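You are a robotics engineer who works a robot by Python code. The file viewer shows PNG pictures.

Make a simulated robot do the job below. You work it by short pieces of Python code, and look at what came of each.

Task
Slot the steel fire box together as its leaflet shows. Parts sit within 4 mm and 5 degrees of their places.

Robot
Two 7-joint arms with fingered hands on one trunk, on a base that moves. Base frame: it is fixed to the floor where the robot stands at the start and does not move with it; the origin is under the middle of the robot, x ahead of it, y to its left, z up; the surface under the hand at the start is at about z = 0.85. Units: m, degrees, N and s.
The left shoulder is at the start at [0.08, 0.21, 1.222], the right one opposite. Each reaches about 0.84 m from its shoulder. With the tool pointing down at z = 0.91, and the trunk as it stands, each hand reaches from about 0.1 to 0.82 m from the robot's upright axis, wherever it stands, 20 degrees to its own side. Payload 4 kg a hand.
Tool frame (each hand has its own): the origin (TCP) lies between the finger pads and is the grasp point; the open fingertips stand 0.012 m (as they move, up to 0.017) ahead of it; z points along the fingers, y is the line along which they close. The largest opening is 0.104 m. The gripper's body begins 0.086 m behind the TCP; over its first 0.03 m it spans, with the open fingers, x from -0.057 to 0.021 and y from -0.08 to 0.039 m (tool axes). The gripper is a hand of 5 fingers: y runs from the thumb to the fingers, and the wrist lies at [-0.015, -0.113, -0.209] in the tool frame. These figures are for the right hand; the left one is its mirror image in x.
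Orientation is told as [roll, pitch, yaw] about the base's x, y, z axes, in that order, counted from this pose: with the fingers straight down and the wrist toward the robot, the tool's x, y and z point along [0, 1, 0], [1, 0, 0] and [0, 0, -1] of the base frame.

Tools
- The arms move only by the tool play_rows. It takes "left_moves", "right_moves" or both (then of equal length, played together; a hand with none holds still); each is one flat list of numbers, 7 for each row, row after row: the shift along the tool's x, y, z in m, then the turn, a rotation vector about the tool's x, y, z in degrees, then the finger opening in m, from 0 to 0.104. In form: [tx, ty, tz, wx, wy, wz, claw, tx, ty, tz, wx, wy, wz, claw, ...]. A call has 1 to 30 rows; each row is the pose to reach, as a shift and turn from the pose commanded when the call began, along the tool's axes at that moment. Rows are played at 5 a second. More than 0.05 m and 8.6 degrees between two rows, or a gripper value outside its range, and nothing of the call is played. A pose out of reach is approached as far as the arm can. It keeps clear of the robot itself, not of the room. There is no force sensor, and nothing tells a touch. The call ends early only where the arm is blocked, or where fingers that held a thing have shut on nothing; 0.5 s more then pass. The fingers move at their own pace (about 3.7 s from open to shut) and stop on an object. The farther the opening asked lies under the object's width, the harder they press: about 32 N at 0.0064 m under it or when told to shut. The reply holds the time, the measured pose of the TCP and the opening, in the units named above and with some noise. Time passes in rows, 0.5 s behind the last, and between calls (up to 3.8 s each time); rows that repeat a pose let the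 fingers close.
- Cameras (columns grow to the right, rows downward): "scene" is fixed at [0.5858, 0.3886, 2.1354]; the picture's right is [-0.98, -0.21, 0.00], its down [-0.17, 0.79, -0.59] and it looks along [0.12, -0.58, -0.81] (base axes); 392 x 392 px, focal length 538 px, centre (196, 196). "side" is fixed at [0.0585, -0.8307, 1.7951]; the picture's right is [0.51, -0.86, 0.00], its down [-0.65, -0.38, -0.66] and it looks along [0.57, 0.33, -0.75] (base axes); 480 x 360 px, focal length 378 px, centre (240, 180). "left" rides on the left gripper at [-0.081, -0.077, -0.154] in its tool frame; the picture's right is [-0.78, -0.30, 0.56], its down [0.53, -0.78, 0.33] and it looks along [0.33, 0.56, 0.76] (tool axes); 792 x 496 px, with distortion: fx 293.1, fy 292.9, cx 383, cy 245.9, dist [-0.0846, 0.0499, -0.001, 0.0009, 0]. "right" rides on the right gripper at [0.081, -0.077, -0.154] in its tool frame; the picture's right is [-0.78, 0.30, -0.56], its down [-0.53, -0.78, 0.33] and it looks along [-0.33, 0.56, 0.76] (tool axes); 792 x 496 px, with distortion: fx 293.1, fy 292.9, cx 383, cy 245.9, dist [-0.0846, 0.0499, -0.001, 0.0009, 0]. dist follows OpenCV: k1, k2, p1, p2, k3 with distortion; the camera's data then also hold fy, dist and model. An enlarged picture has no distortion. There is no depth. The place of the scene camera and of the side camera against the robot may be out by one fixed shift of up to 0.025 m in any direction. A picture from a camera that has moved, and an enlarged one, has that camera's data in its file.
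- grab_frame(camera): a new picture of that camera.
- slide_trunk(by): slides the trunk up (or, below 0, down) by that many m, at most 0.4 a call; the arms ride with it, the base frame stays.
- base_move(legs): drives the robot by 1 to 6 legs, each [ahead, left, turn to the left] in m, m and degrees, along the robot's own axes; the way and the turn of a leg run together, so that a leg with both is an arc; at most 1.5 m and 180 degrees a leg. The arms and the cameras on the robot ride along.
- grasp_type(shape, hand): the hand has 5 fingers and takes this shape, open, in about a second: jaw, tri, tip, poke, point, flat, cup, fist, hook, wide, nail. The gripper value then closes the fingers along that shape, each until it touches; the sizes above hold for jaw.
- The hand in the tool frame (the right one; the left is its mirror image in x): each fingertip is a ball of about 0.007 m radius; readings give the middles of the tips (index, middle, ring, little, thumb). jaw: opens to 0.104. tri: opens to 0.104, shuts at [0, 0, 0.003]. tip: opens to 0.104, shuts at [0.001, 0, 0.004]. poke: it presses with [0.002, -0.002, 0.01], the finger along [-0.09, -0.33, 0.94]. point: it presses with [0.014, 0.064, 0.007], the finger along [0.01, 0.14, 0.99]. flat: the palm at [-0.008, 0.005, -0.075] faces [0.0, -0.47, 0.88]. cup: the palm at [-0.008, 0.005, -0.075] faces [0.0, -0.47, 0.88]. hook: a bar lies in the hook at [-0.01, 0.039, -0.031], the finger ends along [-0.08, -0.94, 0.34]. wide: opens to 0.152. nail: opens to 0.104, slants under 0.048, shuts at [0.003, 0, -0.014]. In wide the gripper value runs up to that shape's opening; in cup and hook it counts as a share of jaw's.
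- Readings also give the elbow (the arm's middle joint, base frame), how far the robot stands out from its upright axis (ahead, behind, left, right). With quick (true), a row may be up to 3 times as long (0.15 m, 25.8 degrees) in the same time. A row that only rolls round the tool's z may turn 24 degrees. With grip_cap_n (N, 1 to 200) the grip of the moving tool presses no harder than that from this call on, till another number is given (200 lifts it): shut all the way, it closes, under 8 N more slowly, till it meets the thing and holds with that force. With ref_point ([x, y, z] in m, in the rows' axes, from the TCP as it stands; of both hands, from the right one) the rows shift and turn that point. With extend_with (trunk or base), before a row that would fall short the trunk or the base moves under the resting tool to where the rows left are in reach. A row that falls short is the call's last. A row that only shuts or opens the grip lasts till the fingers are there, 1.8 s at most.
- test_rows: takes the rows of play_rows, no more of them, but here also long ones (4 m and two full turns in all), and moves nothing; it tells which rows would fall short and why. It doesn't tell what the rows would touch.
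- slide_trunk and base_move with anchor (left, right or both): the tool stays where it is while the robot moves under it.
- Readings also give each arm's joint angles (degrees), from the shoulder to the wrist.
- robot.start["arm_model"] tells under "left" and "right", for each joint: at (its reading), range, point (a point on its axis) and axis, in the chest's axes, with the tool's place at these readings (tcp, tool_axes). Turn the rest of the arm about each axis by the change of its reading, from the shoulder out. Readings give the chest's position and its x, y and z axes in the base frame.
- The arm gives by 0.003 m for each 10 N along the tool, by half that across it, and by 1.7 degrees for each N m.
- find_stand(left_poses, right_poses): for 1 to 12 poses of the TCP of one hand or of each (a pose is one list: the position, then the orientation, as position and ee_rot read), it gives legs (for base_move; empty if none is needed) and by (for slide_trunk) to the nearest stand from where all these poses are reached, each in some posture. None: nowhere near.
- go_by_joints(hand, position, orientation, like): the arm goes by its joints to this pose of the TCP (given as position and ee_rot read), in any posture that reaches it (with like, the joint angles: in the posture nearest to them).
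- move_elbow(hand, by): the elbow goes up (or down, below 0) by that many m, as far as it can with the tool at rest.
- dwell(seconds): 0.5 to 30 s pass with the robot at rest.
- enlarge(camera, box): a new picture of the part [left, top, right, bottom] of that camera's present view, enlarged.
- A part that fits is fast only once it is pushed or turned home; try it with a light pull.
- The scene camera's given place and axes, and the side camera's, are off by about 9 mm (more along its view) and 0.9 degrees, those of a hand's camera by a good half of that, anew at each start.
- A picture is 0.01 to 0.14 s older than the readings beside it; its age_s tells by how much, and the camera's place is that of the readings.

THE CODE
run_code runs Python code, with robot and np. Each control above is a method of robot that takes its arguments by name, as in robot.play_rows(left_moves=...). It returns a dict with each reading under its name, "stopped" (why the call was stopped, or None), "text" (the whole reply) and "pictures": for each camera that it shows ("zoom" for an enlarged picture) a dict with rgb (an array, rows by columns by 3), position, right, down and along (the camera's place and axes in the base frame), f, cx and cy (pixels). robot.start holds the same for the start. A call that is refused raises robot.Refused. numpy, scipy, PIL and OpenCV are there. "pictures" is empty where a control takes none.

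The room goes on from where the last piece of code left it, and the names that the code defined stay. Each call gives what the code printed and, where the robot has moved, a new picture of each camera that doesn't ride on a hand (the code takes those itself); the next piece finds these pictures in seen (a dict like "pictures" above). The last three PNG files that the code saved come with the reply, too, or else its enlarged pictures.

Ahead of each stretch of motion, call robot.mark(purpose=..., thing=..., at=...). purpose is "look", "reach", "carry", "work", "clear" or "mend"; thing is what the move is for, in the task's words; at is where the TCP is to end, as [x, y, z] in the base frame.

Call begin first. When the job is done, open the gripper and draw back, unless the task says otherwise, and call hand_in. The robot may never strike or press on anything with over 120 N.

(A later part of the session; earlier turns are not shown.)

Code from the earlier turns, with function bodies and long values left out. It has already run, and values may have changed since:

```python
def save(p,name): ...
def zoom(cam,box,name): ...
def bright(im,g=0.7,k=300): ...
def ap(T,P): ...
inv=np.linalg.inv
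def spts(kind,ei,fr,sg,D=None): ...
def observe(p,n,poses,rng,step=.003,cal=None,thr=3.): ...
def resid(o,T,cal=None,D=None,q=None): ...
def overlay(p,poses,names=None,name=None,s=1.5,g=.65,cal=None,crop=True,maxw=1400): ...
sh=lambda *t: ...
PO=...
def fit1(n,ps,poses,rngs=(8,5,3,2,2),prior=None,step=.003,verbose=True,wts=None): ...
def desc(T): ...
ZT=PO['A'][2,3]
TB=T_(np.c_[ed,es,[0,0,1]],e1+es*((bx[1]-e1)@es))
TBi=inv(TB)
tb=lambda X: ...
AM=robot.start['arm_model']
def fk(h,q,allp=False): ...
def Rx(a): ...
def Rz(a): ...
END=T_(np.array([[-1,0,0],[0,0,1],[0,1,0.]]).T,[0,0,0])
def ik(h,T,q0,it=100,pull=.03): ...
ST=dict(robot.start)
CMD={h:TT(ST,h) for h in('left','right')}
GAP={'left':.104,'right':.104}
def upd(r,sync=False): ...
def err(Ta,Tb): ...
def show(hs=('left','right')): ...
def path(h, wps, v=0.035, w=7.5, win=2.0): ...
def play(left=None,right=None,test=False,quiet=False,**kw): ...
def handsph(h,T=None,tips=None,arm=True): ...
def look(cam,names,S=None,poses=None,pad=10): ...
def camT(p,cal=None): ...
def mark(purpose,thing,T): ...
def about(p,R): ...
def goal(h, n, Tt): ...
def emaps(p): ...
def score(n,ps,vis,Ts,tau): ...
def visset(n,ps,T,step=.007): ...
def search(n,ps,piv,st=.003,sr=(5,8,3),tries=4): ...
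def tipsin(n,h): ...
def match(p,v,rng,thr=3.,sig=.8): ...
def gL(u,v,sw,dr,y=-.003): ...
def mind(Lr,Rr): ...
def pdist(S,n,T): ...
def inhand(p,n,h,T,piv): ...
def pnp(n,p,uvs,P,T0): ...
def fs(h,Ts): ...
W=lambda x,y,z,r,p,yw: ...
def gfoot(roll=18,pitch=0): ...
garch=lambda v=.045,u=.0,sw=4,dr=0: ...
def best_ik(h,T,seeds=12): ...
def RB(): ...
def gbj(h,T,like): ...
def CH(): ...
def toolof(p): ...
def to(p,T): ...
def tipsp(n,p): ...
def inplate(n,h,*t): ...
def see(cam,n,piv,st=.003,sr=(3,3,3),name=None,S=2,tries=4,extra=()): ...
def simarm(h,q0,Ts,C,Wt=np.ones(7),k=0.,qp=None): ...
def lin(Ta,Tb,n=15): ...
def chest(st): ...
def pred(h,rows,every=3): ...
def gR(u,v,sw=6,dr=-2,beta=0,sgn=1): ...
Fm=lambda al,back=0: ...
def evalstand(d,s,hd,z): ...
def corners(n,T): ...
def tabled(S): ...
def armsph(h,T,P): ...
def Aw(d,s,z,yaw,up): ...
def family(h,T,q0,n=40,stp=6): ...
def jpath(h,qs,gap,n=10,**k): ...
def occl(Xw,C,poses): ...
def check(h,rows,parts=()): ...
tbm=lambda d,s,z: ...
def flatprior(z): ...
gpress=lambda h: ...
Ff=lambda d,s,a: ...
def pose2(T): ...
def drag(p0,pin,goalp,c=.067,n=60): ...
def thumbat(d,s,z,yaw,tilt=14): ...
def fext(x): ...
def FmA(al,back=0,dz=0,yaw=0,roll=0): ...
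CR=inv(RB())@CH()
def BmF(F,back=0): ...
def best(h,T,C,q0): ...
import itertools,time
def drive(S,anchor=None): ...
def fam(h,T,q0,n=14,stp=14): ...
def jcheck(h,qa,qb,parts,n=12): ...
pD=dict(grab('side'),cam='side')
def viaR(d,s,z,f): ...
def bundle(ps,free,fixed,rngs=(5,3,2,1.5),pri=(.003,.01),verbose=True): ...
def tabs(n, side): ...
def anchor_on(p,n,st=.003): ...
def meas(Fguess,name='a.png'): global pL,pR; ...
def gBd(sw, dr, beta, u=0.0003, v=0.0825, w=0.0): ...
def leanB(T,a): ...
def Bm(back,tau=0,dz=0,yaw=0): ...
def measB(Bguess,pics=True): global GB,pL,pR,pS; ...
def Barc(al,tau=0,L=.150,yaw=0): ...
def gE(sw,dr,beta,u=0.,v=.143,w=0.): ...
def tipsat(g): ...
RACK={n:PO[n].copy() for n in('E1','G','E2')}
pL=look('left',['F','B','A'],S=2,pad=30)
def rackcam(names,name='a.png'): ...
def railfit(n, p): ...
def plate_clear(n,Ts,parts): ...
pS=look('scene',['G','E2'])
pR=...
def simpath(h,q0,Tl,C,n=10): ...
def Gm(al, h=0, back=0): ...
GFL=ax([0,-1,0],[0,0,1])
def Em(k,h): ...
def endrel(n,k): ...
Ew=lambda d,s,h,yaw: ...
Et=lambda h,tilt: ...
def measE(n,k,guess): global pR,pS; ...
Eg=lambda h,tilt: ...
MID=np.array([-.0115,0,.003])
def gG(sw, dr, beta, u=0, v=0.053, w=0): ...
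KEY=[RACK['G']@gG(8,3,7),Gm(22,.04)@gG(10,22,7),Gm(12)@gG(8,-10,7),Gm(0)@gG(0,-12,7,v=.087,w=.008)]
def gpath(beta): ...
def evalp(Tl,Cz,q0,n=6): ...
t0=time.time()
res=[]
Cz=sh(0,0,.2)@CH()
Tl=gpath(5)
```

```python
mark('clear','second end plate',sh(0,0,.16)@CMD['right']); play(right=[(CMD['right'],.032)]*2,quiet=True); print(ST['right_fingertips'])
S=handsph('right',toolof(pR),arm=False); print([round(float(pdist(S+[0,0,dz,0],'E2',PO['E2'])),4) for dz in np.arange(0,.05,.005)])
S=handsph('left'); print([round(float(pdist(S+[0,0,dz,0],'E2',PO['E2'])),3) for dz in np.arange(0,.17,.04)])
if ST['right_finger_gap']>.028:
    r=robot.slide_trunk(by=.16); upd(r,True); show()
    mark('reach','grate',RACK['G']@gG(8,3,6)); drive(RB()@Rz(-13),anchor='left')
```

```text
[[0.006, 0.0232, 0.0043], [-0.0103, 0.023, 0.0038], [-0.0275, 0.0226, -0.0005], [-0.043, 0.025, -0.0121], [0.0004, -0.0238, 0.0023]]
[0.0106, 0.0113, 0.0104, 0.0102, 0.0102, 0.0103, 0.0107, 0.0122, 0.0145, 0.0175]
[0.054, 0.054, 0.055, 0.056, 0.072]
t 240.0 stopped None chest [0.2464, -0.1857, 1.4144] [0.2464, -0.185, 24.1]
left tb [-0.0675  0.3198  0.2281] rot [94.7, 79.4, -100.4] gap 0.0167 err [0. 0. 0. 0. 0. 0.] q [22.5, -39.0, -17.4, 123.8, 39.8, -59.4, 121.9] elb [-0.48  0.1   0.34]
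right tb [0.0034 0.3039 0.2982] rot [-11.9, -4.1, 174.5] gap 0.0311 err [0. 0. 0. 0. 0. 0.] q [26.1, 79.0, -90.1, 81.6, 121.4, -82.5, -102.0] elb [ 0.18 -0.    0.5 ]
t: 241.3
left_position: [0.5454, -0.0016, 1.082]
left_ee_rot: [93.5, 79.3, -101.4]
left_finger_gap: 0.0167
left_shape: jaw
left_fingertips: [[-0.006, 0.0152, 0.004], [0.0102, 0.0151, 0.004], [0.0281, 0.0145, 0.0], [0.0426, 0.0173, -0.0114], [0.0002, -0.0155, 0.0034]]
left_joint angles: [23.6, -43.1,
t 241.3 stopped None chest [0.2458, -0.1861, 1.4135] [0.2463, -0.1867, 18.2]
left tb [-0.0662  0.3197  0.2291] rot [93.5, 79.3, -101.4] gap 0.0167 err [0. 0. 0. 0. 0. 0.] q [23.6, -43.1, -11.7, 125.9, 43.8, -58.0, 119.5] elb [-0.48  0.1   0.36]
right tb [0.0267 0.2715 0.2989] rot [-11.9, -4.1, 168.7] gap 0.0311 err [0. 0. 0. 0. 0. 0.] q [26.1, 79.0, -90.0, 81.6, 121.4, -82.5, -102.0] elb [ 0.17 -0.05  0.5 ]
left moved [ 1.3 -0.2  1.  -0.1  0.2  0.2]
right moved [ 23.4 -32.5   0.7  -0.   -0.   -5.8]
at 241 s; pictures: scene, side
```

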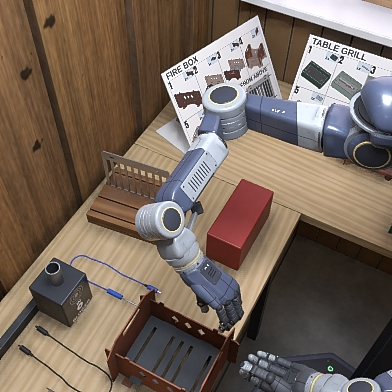

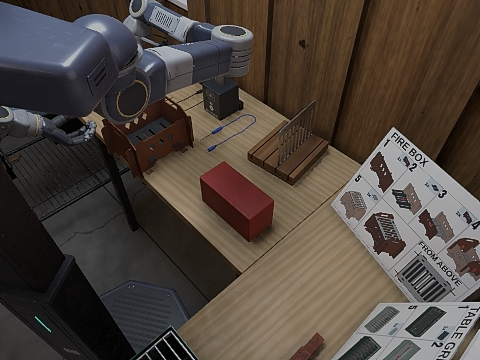

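```python
print(ST['text'][-900:])
BOX=['A','B','F','E1','E2']
def measbox(free,extra=()):
    global pS,pD,pL
    pS=look('scene',BOX); pD=look('side',BOX); pL=look('left',BOX,S=3,pad=25)
    for p in(pS,pD,pL): bundle([p],[],BOX,rngs=(10,7,5,3,2),verbose=False)
    bundle([pS,pD,pL],free,[n for n in BOX if n not in free],rngs=(3,2,1.5))
    overlay(pS,PO,BOX+list(extra),'a.png',s=1); overlay(pD,PO,BOX+list(extra),'b.png',s=1.4); overlay(pL,PO,BOX+list(extra),'c.png',s=1,crop=False,maxw=1000)
measbox(['B','F','E1','E2']); print(np.round(err(TBi@PO['B'],TBi@Barc(0)),2)); endrel('E1',1); endrel('E2',-1); tabs('A',1); tabs('B',-1)
for beta in(4,7): Tl=gpath(beta); q=simpath('right',ST['right_joint angles'],[CMD['right']]+Tl[1:],CH())
```

```text
ngertips: [[-0.006, 0.0152, 0.004], [0.0102, 0.0151, 0.004], [0.0281, 0.0145, 0.0], [0.0426, 0.0173, -0.0114], [0.0002, -0.0155, 0.0034]]
left_joint angles: [23.6, -43.1, -11.7, 125.9, 43.8, -58.0, 119.5]
left_elbow: [0.0881, -0.1031, 1.2104]
right_position: [0.6222, -0.0728, 1.1518]
right_ee_rot: [-11.9, -4.1, 168.7]
right_finger_gap: 0.0311
right_shape: jaw
right_fingertips: [[0.006, 0.0232, 0.0043], [-0.0103, 0.023, 0.0038], [-0.0275, 0.0226, -0.0005], [-0.043, 0.025, -0.0121], [0.0004, -0.0238, 0.0023]]
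right_joint angles: [26.1, 79.0, -90.0, 81.6, 121.4, -82.5, -102.0]
right_elbow: [0.6739, -0.4209, 1.3559]
trunk travel left (down, up): [-0.789, 0.051]
robot x, y, heading: [0.2463, -0.1867, 18.2]
stands out: [0.551, 0.27, 0.294, 0.425]
chest position: [0.2458, -0.1861, 1.4135]
chest axes: [[0.9497, 0.3132, -0.0015], [-0.3132, 0.9497, 0.0007], [0.0016, -0.0002, 1.0]]
cut short: leg 1
[('scene', 'B', 340, 0.13), ('scene', 'F', 445, 0.21), ('scene', 'E1', 327, 0.1), ('scene', 'E2', 216, 0.11), ('scene', 'A', 287, 0.16), ('side', 'B', 394, 0.09), ('side', 'F', 212, 0.1), ('side', 'E1', 180, 0.1), ('side', 'E2', 241, 0.13), ('side', 'A', 70, 0.11), ('left', 'B', 92, 0.26), ('left', 'F', 12, 0.09), ('left', 'E1', 185, 0.13), ('left', 'E2', 126, 0.1), ('left', 'A', 280, 0.21)] [[0.3, 0.9, 0.4, -0.0, 0.0, -0.0], [-1.5, -1.8, -2.0, 0.1, -0.1, 0.0], [1.1, -0.5, -4.2, -0.2, -0.1, 0.1]]
[ 0.14  0.18 -0.44  0.02 -0.08  0.18]
   A slot mouth (d,s,z) over side top [   1.2    0.1 -125.5] slot end [  0.7   0.2 -63.5]
   B slot mouth (d,s,z) over side top [   1.1   -0.4 -124.9] slot end [  0.6  -0.2 -62.9]
   [ 1.11 -0.11 -3.34 -0.11 -0.48 -0.11]
   A slot mouth (d,s,z) over side top [  -0.4   -0.8 -126.5] slot end [ -0.4  -0.6 -64.5]
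   B slot mouth (d,s,z) over side top [  -0.5   -0.6 -125.5] slot end [ -0.5  -0.4 -63.5]
   [-0.53 -0.68 -4.26 -0.17 -0.02 -0.1 ]
  A tip [[-48.93, -1.09, -15.24], [51.07, -0.87, -14.9]]
  A root [[-48.99, -1.13, 2.26], [51.01, -0.91, 2.6]]
  tilt 0.1
  B tip [[49.68, -1.01, -14.76], [-50.32, -0.93, -15.42]]
  B root [[49.56, -0.97, 2.74], [-50.43, -0.89, 2.08]]
  tilt -0.1
    [  74.   80. -100.  101.  104.  -49.  -61.] elb [ 0.09 -0.27  0.51] wrist [ 0.21 -0.    0.48] 0.000
    [  66.   83. -101.   90.   48.  -63.   54.] elb [ 0.11 -0.25  0.53] wrist [0.25 0.02 0.47] 0.000
    [ 45.  73. -88.  44.  42. -89. 114.] elb [ 0.15 -0.15  0.48] wrist [0.39 0.03 0.42] 0.000
    [ 42.  68. -90.  35.  40. -81. 115.] elb [ 0.15 -0.13  0.45] wrist [0.39 0.03 0.36] 0.000
    [ 45.  73. -89.  43.  42. -88. 114.] elb [ 0.15 -0.14  0.47] wrist [0.39 0.03 0.41] 0.000
    [ 70.  53. -77.  86.  55. -81. 126.] elb [ 0.05 -0.23  0.38] wrist [ 0.26 -0.01  0.43] 0.000
    [ 106.   21. -123.  105.   46.  -46.  130.] elb [-0.11 -0.19  0.29] wrist [0.07 0.05 0.32] 0.000
    [ 106.   22. -125.  100.   49.  -40.  127.] elb [-0.11 -0.19  0.29] wrist [0.07 0.05 0.29] 0.000
    [ 103.   15. -118.  100.   33.  -57.  134.] elb [-0.11 -0.15  0.27] wrist [0.07 0.08 0.31] 0.000
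    [ 107.   20. -118.  102.   46.  -61.  134.] elb [-0.11 -0.18  0.28] wrist [0.09 0.04 0.31] 0.000
    [ 107.   23. -121.   97.   51.  -53.  130.] elb [-0.11 -0.19  0.29] wrist [0.09 0.03 0.28] 0.000
    [ 107.   34. -125.   97.   62.  -46.  128.] elb [-0.09 -0.24  0.32] wrist [ 0.09 -0.01  0.27] 0.000
   marg [ 0. 36. 22. 33. 45. 26. 38.] err 0.000 [0.081 0.215 0.066 0.128]
    [  74.   80. -100.  101.  104.  -49.  -61.] elb [ 0.09 -0.27  0.51] wrist [ 0.21 -0.    0.48] 0.000
    [  66.   83. -101.   90.   48.  -63.   54.] elb [ 0.11 -0.25  0.53] wrist [0.25 0.02 0.47] 0.000
    [ 48.  72. -88.  48.  39. -89. 117.] elb [ 0.15 -0.16  0.47] wrist [0.38 0.03 0.42] 0.000
    [ 44.  67. -90.  40.  37. -81. 118.] elb [ 0.14 -0.14  0.44] wrist [0.38 0.03 0.36] 0.000
    [ 47.  72. -88.  47.  39. -88. 117.] elb [ 0.15 -0.15  0.47] wrist [0.38 0.03 0.41] 0.000
    [ 72.  51. -79.  88.  51. -80. 128.] elb [ 0.04 -0.23  0.37] wrist [ 0.25 -0.01  0.42] 0.000
    [ 106.   23. -126.  107.   40.  -42.  137.] elb [-0.1  -0.2   0.29] wrist [0.06 0.06 0.32] 0.000
    [ 106.   24. -129.  101.   42.  -36.  135.] elb [-0.1  -0.2   0.29] wrist [0.06 0.06 0.29] 0.000
    [ 104.   16. -122.  101.   30.  -54.  141.] elb [-0.11 -0.16  0.28] wrist [0.06 0.08 0.31] 0.000
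    [ 107.   22. -121.  103.   43.  -57.  140.] elb [-0.11 -0.19  0.29] wrist [0.08 0.04 0.31] 0.000
    [ 107.   25. -124.   98.   49.  -49.  136.] elb [-0.1  -0.2   0.29] wrist [0.08 0.03 0.28] 0.000
    [ 107.   36. -128.   99.   59.  -42.  134.] elb [-0.09 -0.25  0.33] wrist [ 0.08 -0.01  0.27] 0.000
   marg [ 0. 36. 18. 38. 45. 26. 31.] err 0.000 [0.081 0.215 0.066 0.129]
at 241 s; pictures: a.png, b.png, c.png
```

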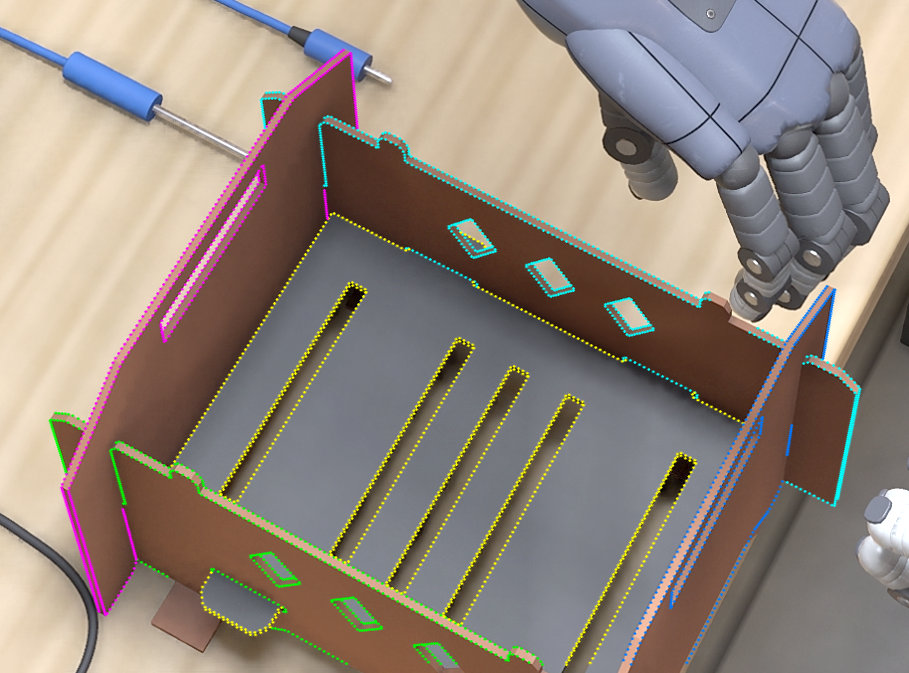

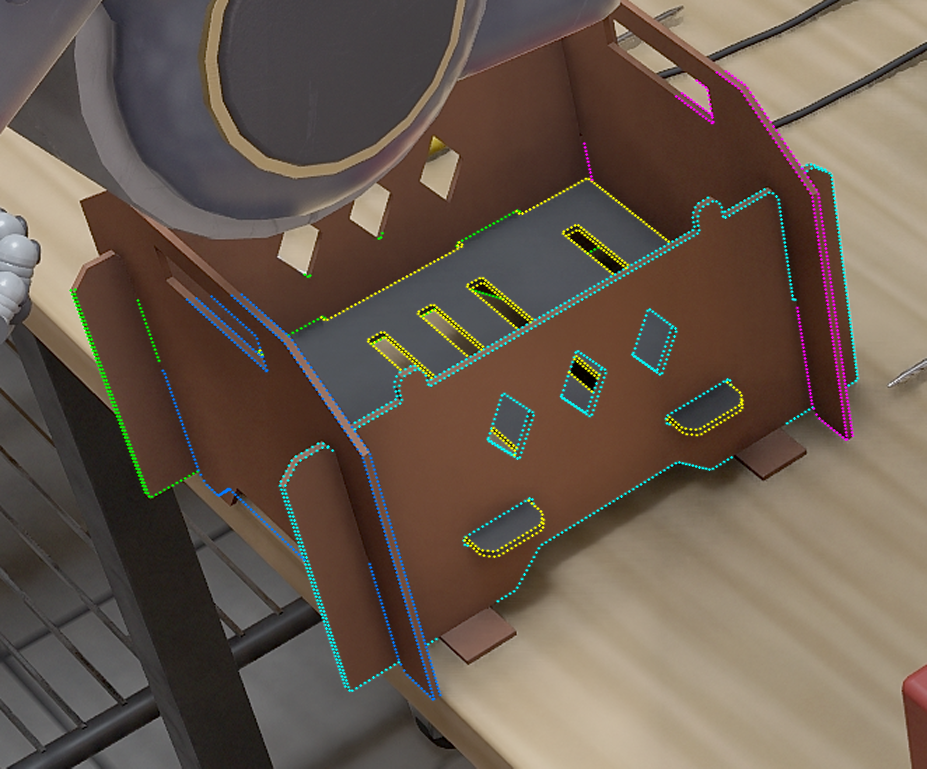

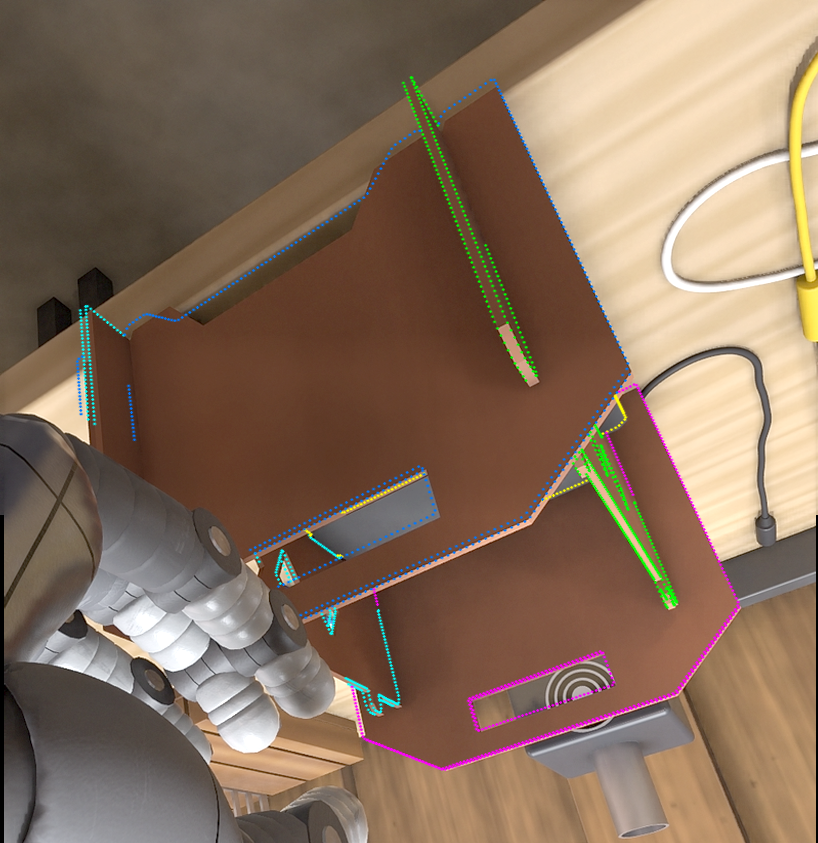

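```python
S=handsph('left'); Rz9=RB()@Rz(-9)@inv(RB()); S2=np.c_[ap(Rz9,S[:,:3]),S[:,3]]; print([round(float(pdist(S2,n,PO[n])),3) for n in BOX])
mark('reach','grate',RACK['G']@gG(8,3,6)); drive(RB()@Rz(-9))
Tl=gpath(6); q=simpath('right',ST['right_joint angles'],[CMD['right']]+Tl[1:],CH())
```

```text
[0.122, 0.088, 0.158, 0.231, 0.047]
t: 243.2
left_position: [0.5696, -0.0491, 1.0813]
left_ee_rot: [93.6, 79.3, -110.3]
left_finger_gap: 0.0167
left_shape: jaw
left_fingertips: [[-0.006, 0.0152, 0.004], [0.0102, 0.0151, 0.004], [0.0281, 0.0145, 0.0], [0.0426, 0.0173, -0.0114], [0.0002, -0.0155, 0.0034]]
left_joint angles: [19.9, -42.6
t 243.2 stopped None chest [0.2465, -0.1854, 1.4139] [0.2445, -0.1838, 9.5]
left tb [-0.0303  0.2803  0.2284] rot [93.6, 79.3, -110.3] gap 0.0167 err [0. 0. 0. 0. 0. 0.] q [19.9, -42.6, -10.4, 125.8, 43.9, -56.2, 121.6] elb [-0.48  0.14  0.35]
right tb [0.0528 0.2181 0.299 ] rot [-11.8, -4.1, 159.8] gap 0.0311 err [0. 0. 0. 0. 0. 0.] q [26.1, 79.0, -90.1, 81.6, 121.4, -82.5, -102.0] elb [ 0.15 -0.12  0.51]
left moved [ 36.  -39.4  -0.7  -0.   -0.   -9. ]
right moved [ 26.  -53.4   0.1  -0.1  -0.   -8.9]
    [ 58.  80. -99.  94. 105. -49. -61.] elb [ 0.09 -0.27  0.51] wrist [ 0.21 -0.    0.48] 0.000
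    [  50.   86. -104.   83.   52.  -60.   56.] elb [ 0.11 -0.24  0.55] wrist [0.25 0.02 0.47] 0.000
    [ 29.  76. -93.  35.  48. -84. 115.] elb [ 0.14 -0.14  0.49] wrist [0.38 0.03 0.42] 0.000
    [ 24.  70. -93.  24.  47. -77. 115.] elb [ 0.13 -0.11  0.46] wrist [0.38 0.03 0.36] 0.000
    [ 29.  75. -93.  33.  47. -83. 115.] elb [ 0.14 -0.13  0.49] wrist [0.38 0.03 0.41] 0.000
    [ 56.  59. -82.  81.  58. -75. 131.] elb [ 0.06 -0.24  0.4 ] wrist [ 0.25 -0.01  0.43] 0.000
    [  78.   22. -109.  101.   42.  -42.  139.] elb [-0.09 -0.2   0.29] wrist [0.06 0.06 0.32] 0.000
    [  79.   23. -112.   96.   44.  -37.  136.] elb [-0.09 -0.2   0.29] wrist [0.06 0.06 0.29] 0.000
    [ 67.  19. -99.  95.  33. -54. 144.] elb [-0.09 -0.18  0.28] wrist [0.07 0.08 0.31] 0.000
    [  78.   22. -104.   97.   45.  -57.  142.] elb [-0.09 -0.2   0.29] wrist [0.08 0.04 0.31] 0.000
    [  81.   22. -108.   92.   50.  -51.  136.] elb [-0.1  -0.21  0.29] wrist [0.08 0.03 0.28] 0.000
    [  91.   29. -117.   94.   57.  -48.  131.] elb [-0.1  -0.24  0.3 ] wrist [ 0.08 -0.01  0.27] 0.000
   marg [16. 35. 30. 22. 44. 30. 28.] err 0.000 [0.081 0.215 0.066 0.131]
at 243 s; pictures: scene, side
```

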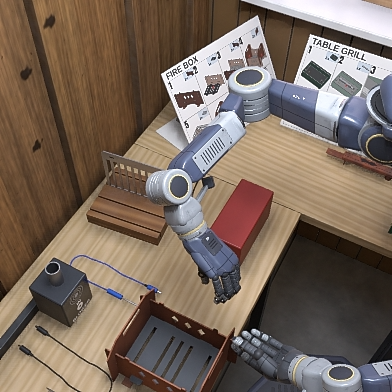

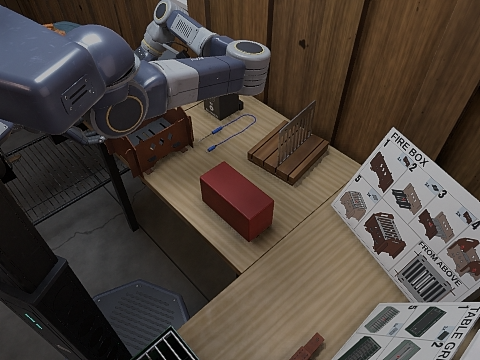

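```python
C=CH(); gG1=gG(8,3,6,v=.0515); Tg=RACK['G']@gG1; Tp=tbm(0,.003,.068)@Tg
qg=ik('right',inv(C)@Tp,[29,76,-93,35,48,-84,115],pull=0)[0]; print(np.round(qg))
jcheck('right',ST['right_joint angles'],qg,['G','E1','E2'],n=14)
Lv=tbm(-.05,.15,0)@CMD['left']; rl=path('left',[(Lv,.03)]); check('left',rl,['E2','A'])
```

```text
[ 29.  77. -93.  35.  48. -85. 115.]
[0.05 0.22 0.3 ] elb [ 0.15 -0.12  0.5 ] [0.29 0.46 0.27 0.37] {'G': 0.313, 'E1': 0.192, 'E2': 0.139} oth 0.07
[0.09 0.2  0.28] elb [ 0.15 -0.12  0.5 ] [0.27 0.46 0.24 0.37] {'G': 0.309, 'E1': 0.17, 'E2': 0.136} oth 0.10
[0.12 0.19 0.27] elb [ 0.14 -0.12  0.5 ] [0.25 0.46 0.22 0.37] {'G': 0.305, 'E1': 0.135, 'E2': 0.148} oth 0.12
[0.15 0.17 0.26] elb [ 0.14 -0.12  0.5 ] [0.24 0.46 0.2  0.37] {'G': 0.299, 'E1': 0.106, 'E2': 0.165} oth 0.15
[0.17 0.15 0.25] elb [ 0.14 -0.13  0.5 ] [0.23 0.46 0.19 0.37] {'G': 0.276, 'E1': 0.099, 'E2': 0.186} oth 0.18
[0.2  0.14 0.24] elb [ 0.14 -0.13  0.5 ] [0.22 0.44 0.17 0.37] {'G': 0.25, 'E1': 0.101, 'E2': 0.212} oth 0.22
[0.23 0.12 0.23] elb [ 0.14 -0.13  0.5 ] [0.21 0.43 0.16 0.37] {'G': 0.207, 'E1': 0.099, 'E2': 0.239} oth 0.26
[0.25 0.11 0.23] elb [ 0.14 -0.13  0.5 ] [0.2  0.41 0.16 0.37] {'G': 0.169, 'E1': 0.114, 'E2': 0.271} oth 0.27
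[0.28 0.09 0.22] elb [ 0.14 -0.13  0.5 ] [0.19 0.38 0.16 0.37] {'G': 0.132, 'E1': 0.148, 'E2': 0.296} oth 0.27
[0.32 0.07 0.21] elb [ 0.14 -0.13  0.5 ] [0.19 0.35 0.16 0.37] {'G': 0.098, 'E1': 0.176, 'E2': 0.326} oth 0.27
[0.35 0.04 0.21] elb [ 0.14 -0.13  0.5 ] [0.19 0.33 0.18 0.37] {'G': 0.066, 'E1': 0.206, 'E2': 0.364} oth 0.27
[0.38 0.01 0.21] elb [ 0.14 -0.13  0.5 ] [0.19 0.3  0.2  0.37] {'G': 0.039, 'E1': 0.246, 'E2': 0.407} oth 0.27
[ 0.42 -0.02  0.21] elb [ 0.14 -0.14  0.49] [0.2  0.28 0.23 0.37] {'G': 0.017, 'E1': 0.293, 'E2': 0.431} oth 0.27
[ 0.44 -0.06  0.22] elb [ 0.14 -0.14  0.49] [0.21 0.27 0.25 0.37] {'G': 0.024, 'E1': 0.327, 'E2': 0.437} oth 0.27
left elbow [[-0.48, 0.14, 0.35], [-0.42, 0.18, 0.3], [-0.4, 0.19, 0.29]] q end [ 21. -20.  24. 115.  62. -89. 112.] min marg [ 86.  25. 123.  21. 102.  26.  50.] err 0.0000
7 rows; table/side/box/grill [0.195 0.467 0.286 0.382] other arm 0.079 {'E2': np.float64(0.049), 'A': np.float64(0.094)} every row is in reach
at 243 s; pictures: scene, side
```

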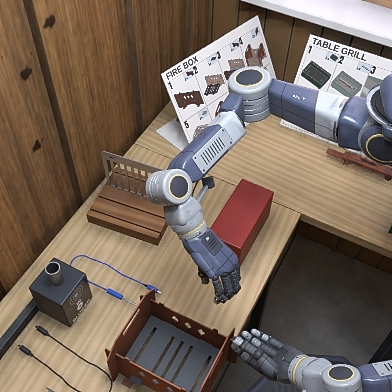

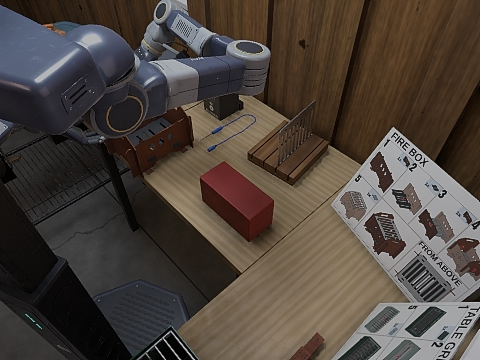

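```python
qa=np.array(ST['right_joint angles']); N=27; rr=[]
vel=np.minimum(np.minimum(np.arange(N)+.7,N-np.arange(N)-.5),3.); ts=np.cumsum(vel)/vel.sum()
Ea=inv(C@fk('right',qa))@CMD['right']; Eb=inv(C@fk('right',qg))@Tp; EE=lin(Ea,Eb,101)
for t in ts: rr.append((tbm(0,0,.022*np.sin(np.pi*t**2.2))@C@fk('right',qa*(1-t)+qg*t)@EE[int(round(t*100))],.031-.007*t))
print(max(np.linalg.norm(err(a[0],b[0])[3:]) for a,b in zip(rr,rr[1:])),max(np.linalg.norm(err(a[0],b[0])[:3]) for a,b in zip(rr,rr[1:])))
c,t_=check('right',rr,['G','E1'])
if 'every row' in t_:
    mark('reach','grate',Tg); play(left=rl,right=rr,quick=True)
    pR=see('right','G',(0,-.08,0),st=.003,sr=(1.5,.5,.5),name='a.png',S=3)
```

```text
11.1221520011796 26.423917981422075
right elbow [[0.15, -0.12, 0.51], [0.15, -0.12, 0.54], [0.15, -0.12, 0.56], [0.15, -0.11, 0.59], [0.15, -0.11, 0.6], [0.15, -0.1, 0.6], [0.15, -0.09, 0.59], [0.15, -0.09, 0.58]] q end [  21.   91. -145.   35.  100.  -70.  119.] min marg [81. 28.  2. 33. 43. 33. 53.] err 0.0000
27 rows; table/side/box/grill [0.206 0.266 0.17  0.372] other arm 0.076 {'G': np.float64(0.018), 'E1': np.float64(0.103)} right hand would fall short: row 18, 19, 20, 21, 22, 23, 24, 25, 26, 27 (row 18: joint 4 at its end (1 is at the shoulder); short by 0.012 m and 185.0 degrees; another posture of the arm reaches the last pose; with extend_with the robot looks for a place from which the rows are in reach)
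at 243 s; pictures: scene, side
```

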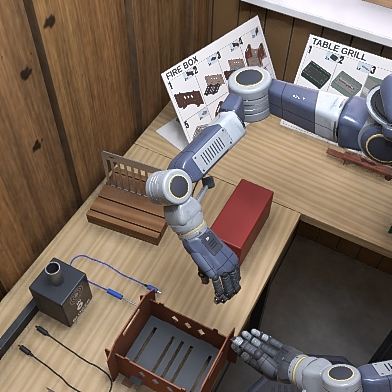

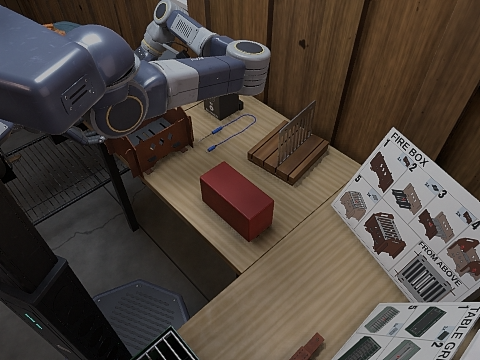

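```python
Tp=tbm(-.004,.003,.082)@Tg; qg=ik('right',inv(C)@Tp,[31,76,-90,35,45,-86,115],pull=0)[0]; print(np.round(qg))
mark('reach','grate',Tg); gbj('right',Tp,qg)
pR=see('right','G',(0,-.08,0),st=.003,sr=(1.5,.5,.5),name='a.png',S=3)
```

```text
[ 31.  77. -90.  39.  45. -88. 115.]
t 248.5 stopped None chest [0.2472, -0.186, 1.414] [0.2445, -0.1839, 9.5]
right tb [ 0.4413 -0.0645  0.2359] rot [6.0, 0.4, -90.4] gap 0.0311 err [ 0.8  0.4 -0.8 -0.2  0.1  0.3] q [31.5, 75.8, -86.7, 40.4, 42.1, -89.7, 114.1] elb [ 0.14 -0.15  0.49]
G scores [0.49 0.5  0.5  0.5 ] G [('right', 816, 0.13)]
G vs guess [ 1.41  1.17 -7.87 -0.06 -0.02 -0.1 ] | pos [ 0.4353 -0.0709  0.0912] yaw -173.67 uz -0.02 wz -1.68 vz 88.32
tips in G [[-17.2, 139.6, -17.6], [-1.1, 138.3, -19.8], [16.3, 140.7, -22.2], [32.3, 150.5, -27.4], [-4.4, 142.8, 27.9]]
  tcp in G [ -7.4  144.09   4.19] x [-0.983  0.108  0.146] z [-0.101 -0.993  0.055]
at 248 s; pictures: scene, side, a.png
```

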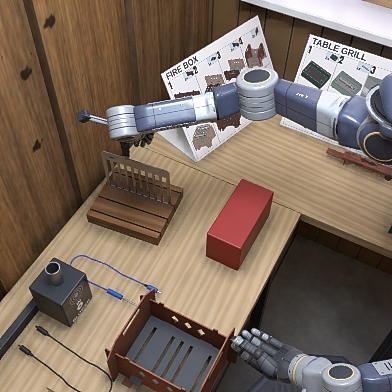

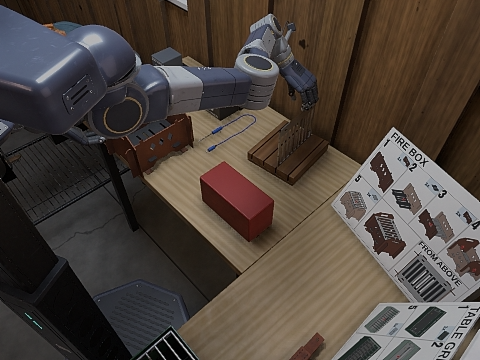

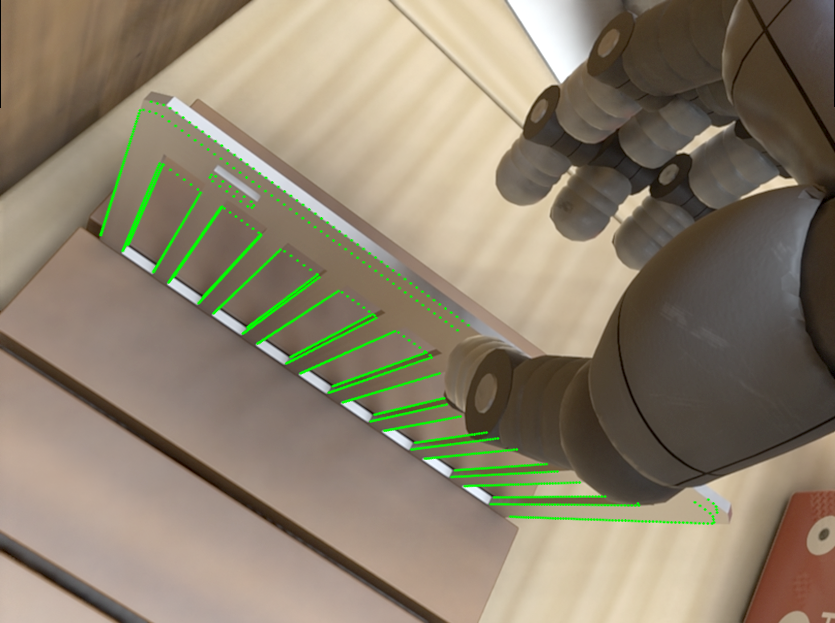

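```python
PO['G']=tbm(0,0,.0079)@PO['G']; fit1('G',[pR],PO,rngs=(4,3,2,1.5)); tipsp('G',pR); print(desc(TBi@PO['G'])); overlay(pR,PO,['G'],'b.png',s=1,crop=False,maxw=900)
X=inv(PO['G'])@toolof(pR)
if abs(X[1,3]-.1365)<.003:
    gG1=gG(8,3,6,v=.0515,w=.0008); Tg=to(pR,PO['G']@gG1)
    rows=path('right',[(tbm(0,0,.014)@Tg,.024,.022),(Tg,.014,.007)]); c,t_=check('right',rows,['G'])
    if 'every row' in t_:
        mark('reach','grate',Tg); play(right=rows,left=rl)
        pR=see('right','G',(0,-.08,0),st=.0015,sr=(1.2,.5,.5),name='a.png',S=3)
```

```text
G [('right', 925, 0.13)]
tips in G [[-17.3, 131.9, -17.6], [-1.1, 130.6, -19.8], [16.3, 133.1, -22.1], [32.3, 142.8, -27.4], [-4.5, 135.1, 27.9]]
  tcp in G [ -7.43 136.39   4.22] x [-0.983  0.107  0.146] z [-0.1   -0.993  0.054]
pos [ 0.4353 -0.0707  0.0989] yaw -173.67 uz -0.03 wz -1.67 vz 88.33
right elbow [[0.14, -0.14, 0.48], [0.13, -0.12, 0.46], [0.13, -0.11, 0.45]] q end [ 25.  69. -88.  25.  41. -78. 114.] min marg [ 76.  49.  59.  23. 122.  27.  57.] err 0.0000
8 rows; table/side/box/grill [0.142 0.214 0.225 0.367] other arm 0.269 {'G': np.float64(0.011)} every row is in reach
t 250.6 stopped None chest [0.2464, -0.185, 1.4139] [0.2445, -0.1839, 9.5]
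left tb [-0.081   0.4284  0.2286] rot [93.5, 79.3, -110.3] gap 0.0308 err [-0.7 -2.   0.2  0.   0.   0.1] q [21.0, -20.9, 24.6, 115.5, 62.7, -89.0, 111.6] elb [-0.4   0.19  0.29]
right tb [ 0.4448 -0.0683  0.1557] rot [6.5, 0.5, -90.9] gap 0.0112 err [ 0.3  0.4 -0.4  0.1 -0.1  0.2] q [25.7, 68.5, -86.0, 26.9, 38.9, -78.7, 114.6] elb [ 0.13 -0.12  0.45]
G scores [0.54 0.54 0.54 0.54] G [('right', 786, 0.12)]
G vs guess [ 0.74 -1.97 -4.6   1.08  0.12  0.12] | pos [ 0.436  -0.0726  0.0943] yaw -173.55 uz -0.03 wz -0.58 vz 89.42
tips in G [[-17.8, 58.6, -3.3], [-2.2, 56.2, -6.8], [15.2, 57.7, -7.6], [30.9, 67.4, -12.1], [-11.5, 60.7, 9.5]]
  tcp in G [-10.93  60.83   4.97] x [-0.984  0.113  0.137] z [-0.108 -0.993  0.04 ]
at 251 s; pictures: scene, side, b.png, a.png
```

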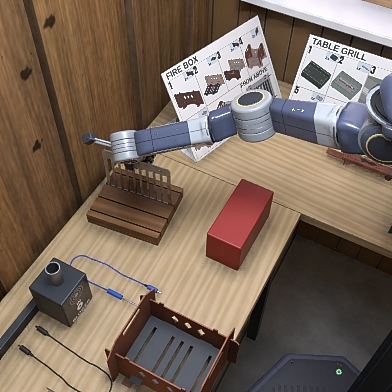

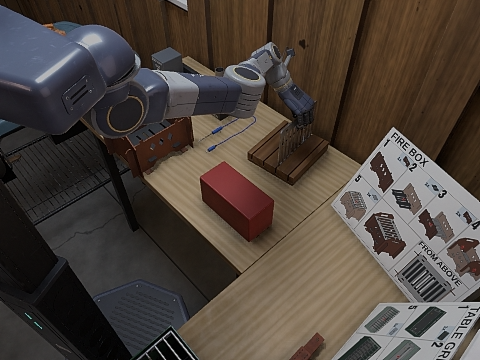

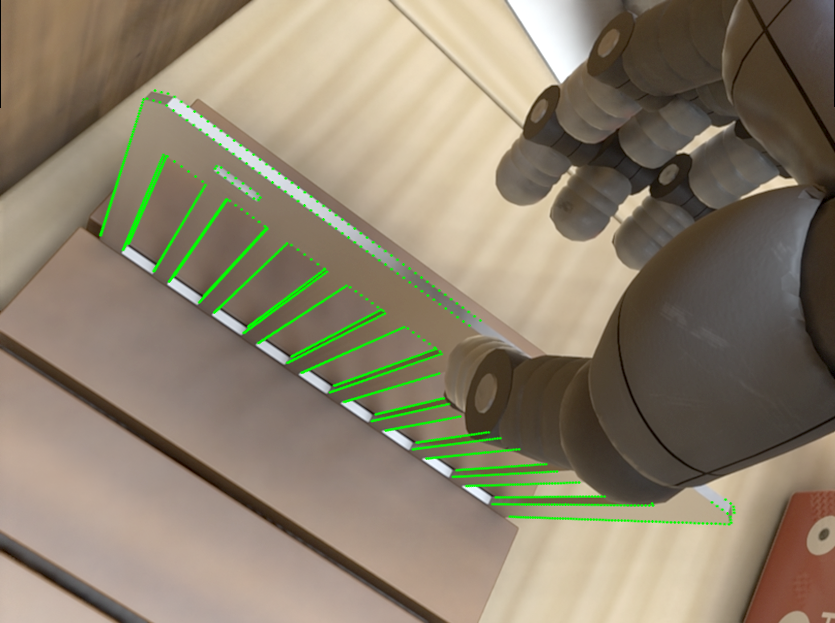

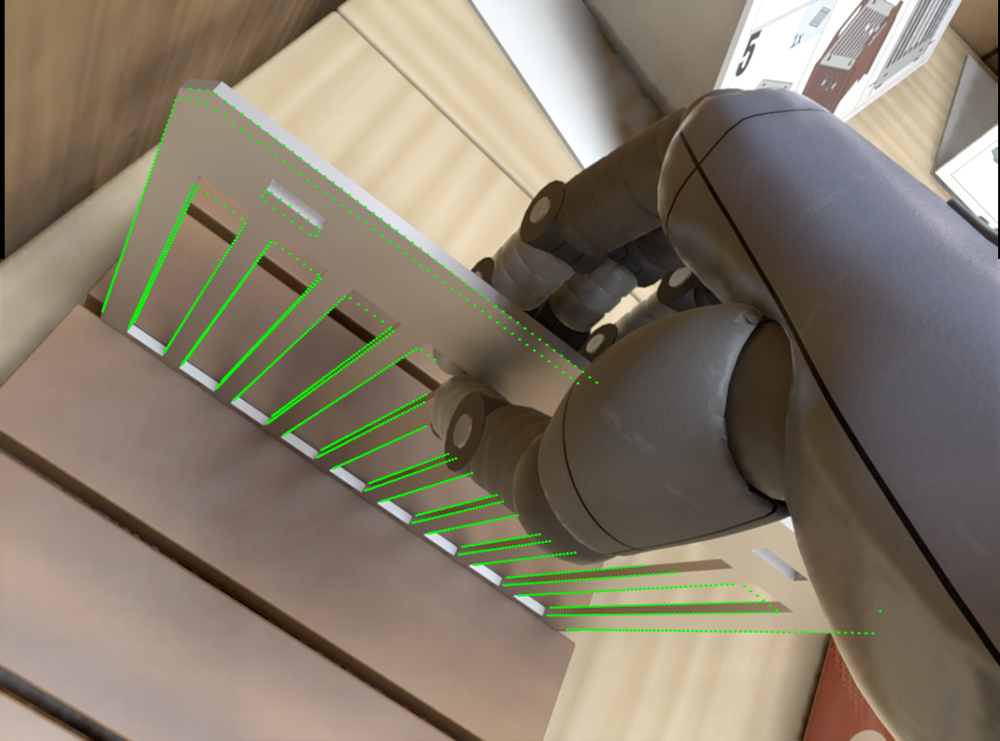

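```python
print(ST['right_fingertips'],GAP,[round(g_,4) for T,g_ in rows])
PO['G']=tbm(0,0,.0046)@PO['G']; fit1('G',[pR],PO,rngs=(5,3,2,1.5)); tipsp('G',pR); print(desc(TBi@PO['G'])); overlay(pR,PO,['G'],'a.png',s=1,crop=False,maxw=900)
z=zoom('side',[275,90,335,150],'b.png'); z=zoom('right',[330,220,500,380],'c.png')
```

```text
[[0.0054, 0.0092, 0.0026], [-0.0107, 0.0105, 0.0032], [-0.0278, 0.0089, -0.0002], [-0.0428, 0.0109, -0.0117], [0.0012, -0.0044, 0.0004]] {'left': 0.03, 'right': 0.014} [0.0298, 0.0276, 0.0254, 0.0224, 0.0182, 0.014, 0.014, 0.014]
G [('right', 854, 0.13)]
tips in G [[-17.8, 53.9, -3.3], [-2.2, 51.5, -6.8], [15.2, 53.0, -7.6], [30.9, 62.7, -12.1], [-11.5, 56.0, 9.5]]
  tcp in G [-10.94  56.14   4.97] x [-0.984  0.113  0.137] z [-0.108 -0.993  0.04 ]
pos [ 0.436  -0.0726  0.0989] yaw -173.55 uz -0.04 wz -0.58 vz 89.42
at 251 s; pictures: a.png, b.png, c.png
```

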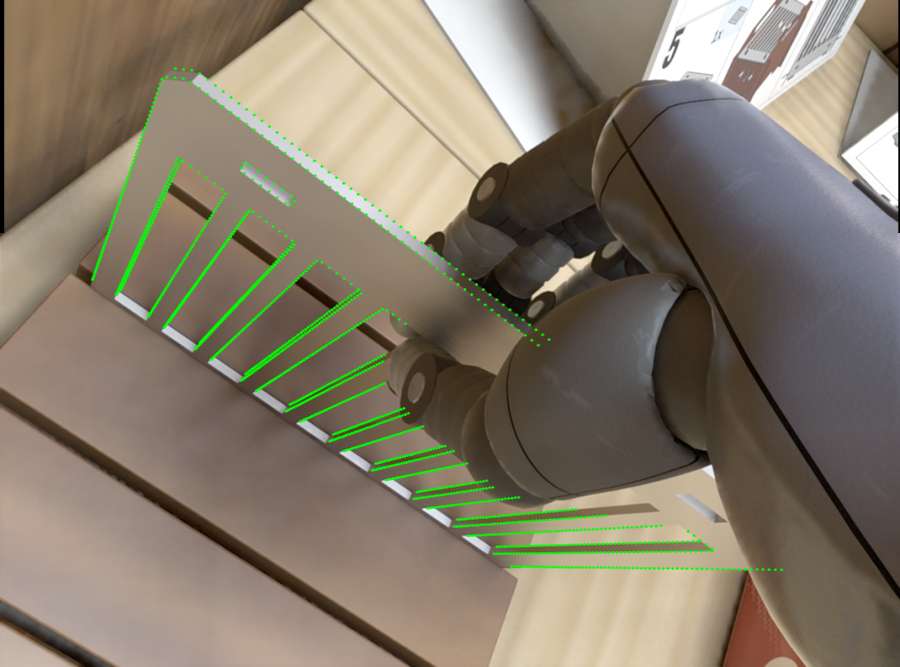

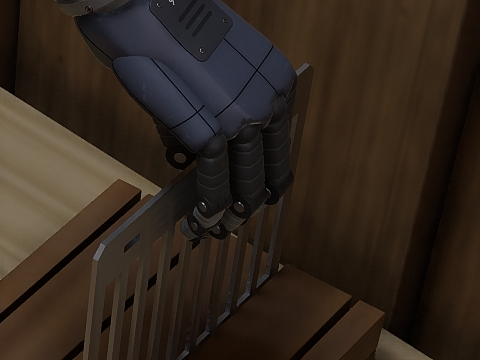

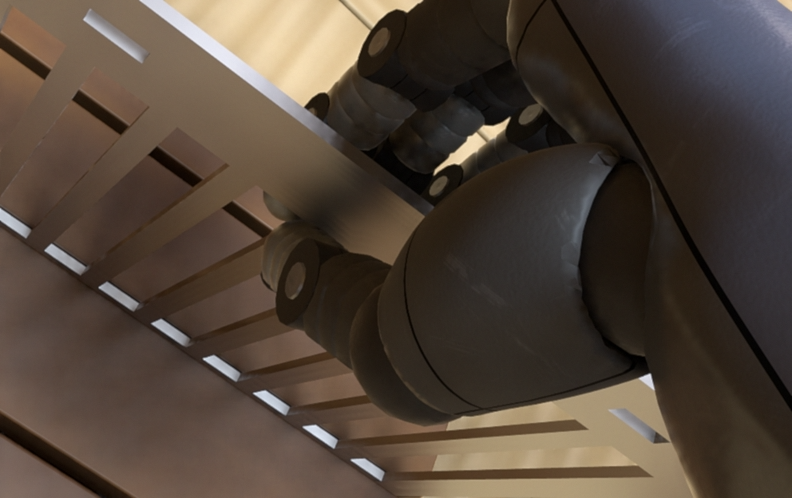

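```python
def seeG(guess,name='a.png',piv=(0,.053,0),sr=(4,4,3),st=.002,rack=False):
    global pR
    PO['G']=guess; pR=look('right',['G'],S=3,pad=40); pR['nom']=camT(pR); cands=[]
    search('G',[pR],piv,st=st,sr=sr); T0=PO['G'].copy()
    for dv in(-.008,-.004,0,.004,.008):
        PO['G']=T0@sh(0,dv,0); fit1('G',[pR],PO,rngs=(6,4,2.5,1.5),verbose=False); o=observe(pR,'G',PO,1.5)
        dirs=spts('G',o['ei'],o['fr'],o['sg'])[1]; inl=abs(resid(o,PO['G'])/o['w'])<.7
        cands.append((int(inl.sum()+4*(inl&(abs(dirs[:,0])>.9)).sum()),PO['G'].copy()))
    print([c[0] for c in cands]); PO['G']=max(cands,key=lambda c:c[0])[1]; fit1('G',[pR],PO,rngs=(1.5,)); tipsp('G',pR); print(desc(TBi@PO['G'])); print(ST['right_fingertips'])
    if name: overlay(pR,PO,['G'],name,s=1,crop=False,maxw=1000)
Tc=inplate('G','right',.0005,0,-.0015); mark('reach','grate',Tc); play(right=[(Tc,0.0)]*3,grip_cap_n=28)
seeG(PO['G'],piv=(0,-.08,0),sr=(1.2,.5,.5)); z=zoom('side',[275,90,335,150],'b.png'); save(bright(z['rgb'],.5,290),'b.png')
```

```text
t 252.4 stopped None chest [0.2467, -0.1872, 1.4144] [0.2445, -0.1839, 9.5]
right tb [ 0.4443 -0.0703  0.1554] rot [6.3, 0.8, -90.9] gap 0.0021 err [ 0.2 -0.  -0.7  0.4  0.1  0.2] q [26.2, 68.4, -86.1, 27.5, 38.8, -78.8, 114.7] elb [ 0.13 -0.12  0.45]
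G scores [0.56 0.56 0.56 0.56] G [('right', 836, 0.13)]
G vs guess [ 0.52 -1.84 -3.47  0.33  0.04 -0.06] | pos [ 0.4365 -0.0744  0.0955] yaw -173.62 uz -0.03 wz -0.25 vz 89.75
[810, 734, 917, 1139, 859]
G [('right', 891, 0.14)]
tips in G [[-18.9, 51.5, -0.4], [-0.5, 52.0, -0.6], [16.3, 52.4, -4.6], [32.3, 62.2, -5.7], [-12.0, 54.9, 7.9]]
  tcp in G [-10.1   55.09   5.36] x [-0.984  0.11   0.139] z [-0.106 -0.994  0.034]
pos [ 0.4365 -0.0744  0.1   ] yaw -173.61 uz -0.04 wz -0.24 vz 89.76
[[0.0075, 0.007, 0.0043], [-0.0106, 0.0046, 0.0019], [-0.0277, 0.0062, -0.0005], [-0.0425, 0.0048, -0.0119], [0.0022, -0.0022, 0.0005]]
at 252 s; pictures: scene, side, a.png, b.png
```

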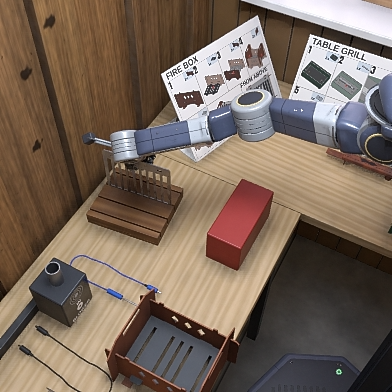

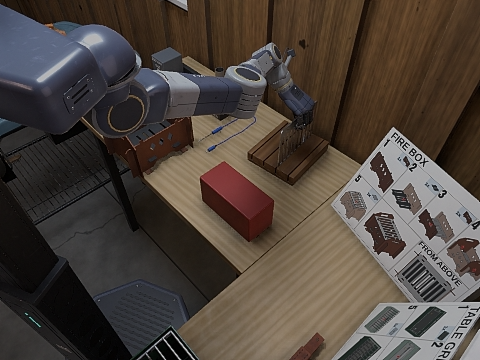

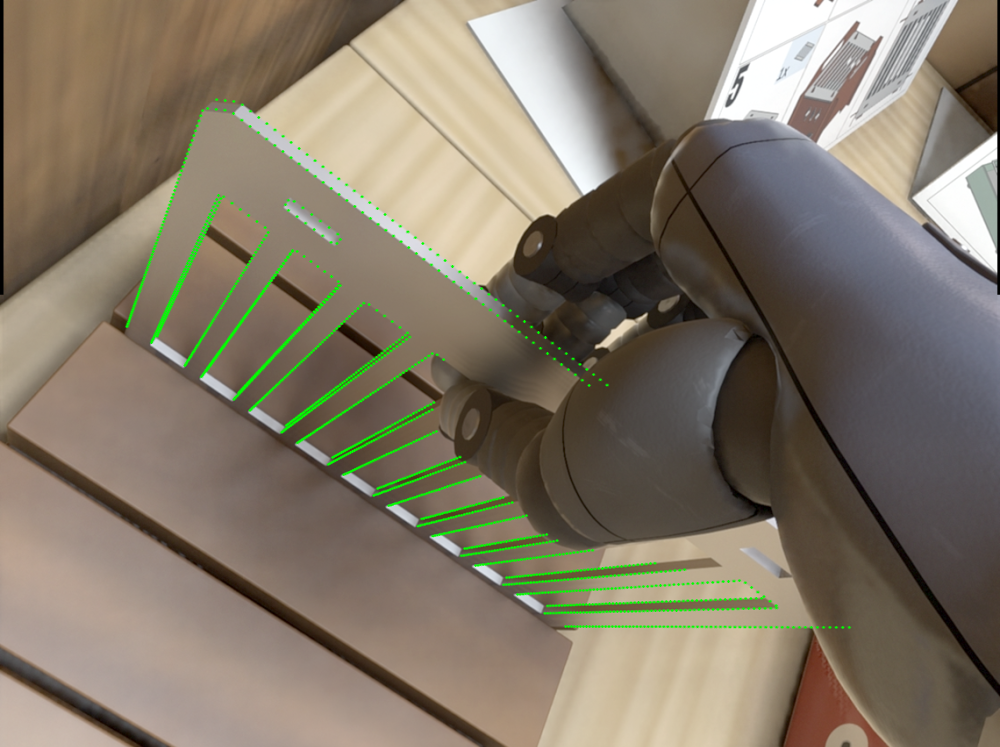

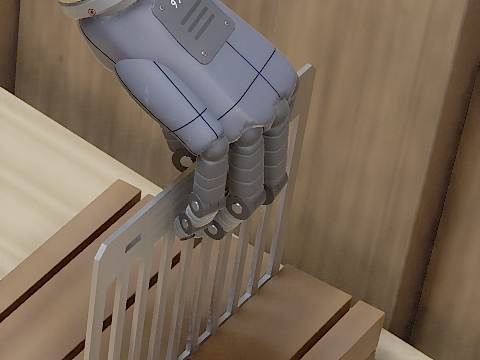

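```python
R0_=CMD['right']; G0=PO['G'].copy(); Gc=inv(R0_)@G0
T1=tbm(0,0,.012)@R0_; T2=tbm(-.002,0,.042)@R0_; T3=tbm(-.02,.01,.056)@leanB(R0_,6); T4=tbm(-.085,.04,.052)@leanB(R0_,36)
rows=path('right',[(T1,0,.005),(T2,0,.01),(T3,0,.012),(T4,0,.016)],w=5,win=3); c,t_=check('right',rows,['E1'])
print(np.round(tb(ap(T4@Gc,[[.1,-.09,0],[-.1,-.09,0],[0,.09,0]])),3))
if 'every row' in t_:
    mark('carry','grate',T4); play(right=rows)
    seeG(T4@Gc@about((0,.053,0),Rx(15)),sr=(8,4,4)); z=zoom('side',[215,60,335,180],'b.png'); save(bright(z['rgb'],.6,290),'b.png')
```

```text
right elbow [[0.13, -0.12, 0.45], [0.13, -0.13, 0.46], [0.13, -0.17, 0.46], [0.09, -0.23, 0.44], [0.06, -0.25, 0.41], [0.06, -0.25, 0.41]] q end [ 58.  60. -76.  72.  51. -81. 117.] min marg [ 49.  52.  61.  23. 113.  28.  54.] err 0.0000
17 rows; table/side/box/grill [0.144 0.225 0.157 0.312] other arm 0.273 {'E1': np.float64(0.286)} every row is in reach
[[ 0.252  0.043  0.081]
 [ 0.451  0.061  0.094]
 [ 0.351 -0.053  0.233]]
t 256.4 stopped None chest [0.247, -0.1866, 1.4151] [0.2445, -0.1839, 9.5]
right tb [ 0.3595 -0.0307  0.2088] rot [16.4, 35.0, -87.8] gap 0.0001 err [ 0.3 -0.5  0.6 -0.2  0.1  0.1] q [58.8, 60.6, -76.6, 73.2, 51.2, -81.3, 117.2] elb [ 0.06 -0.26  0.41]
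G scores [0.3  0.3  0.61 0.67] G [('right', 1153, 0.18)]
G vs guess [ 11.49  -7.57  -0.99  -4.61  -8.13 -16.58] | pos [ 0.3645 -0.0203  0.1528] yaw 169.12 uz -12.11 wz 16.00 vz 69.74
[1282, 2095, 2095, 2097, 1058]
G [('right', 1156, 0.17)]
tips in G [[-17.0, 48.3, 7.6], [0.7, 52.8, 5.0], [14.7, 55.1, -5.2], [26.7, 67.5, -11.2], [-9.7, 55.6, 8.1]]
  tcp in G [-9.7  55.12  8.99] x [-0.948 -0.055  0.313] z [ 0.178 -0.909  0.378]
pos [ 0.3645 -0.0203  0.1528] yaw 169.12 uz -12.10 wz 15.99 vz 69.74
[[0.0069, 0.006, 0.0044], [-0.011, 0.0017, 0.0024], [-0.0276, 0.0059, -0.001], [-0.0415, 0.0029, -0.0124], [-0.0003, 0.0006, -0.0008]]
at 256 s; pictures: scene, side, a.png, b.png
```

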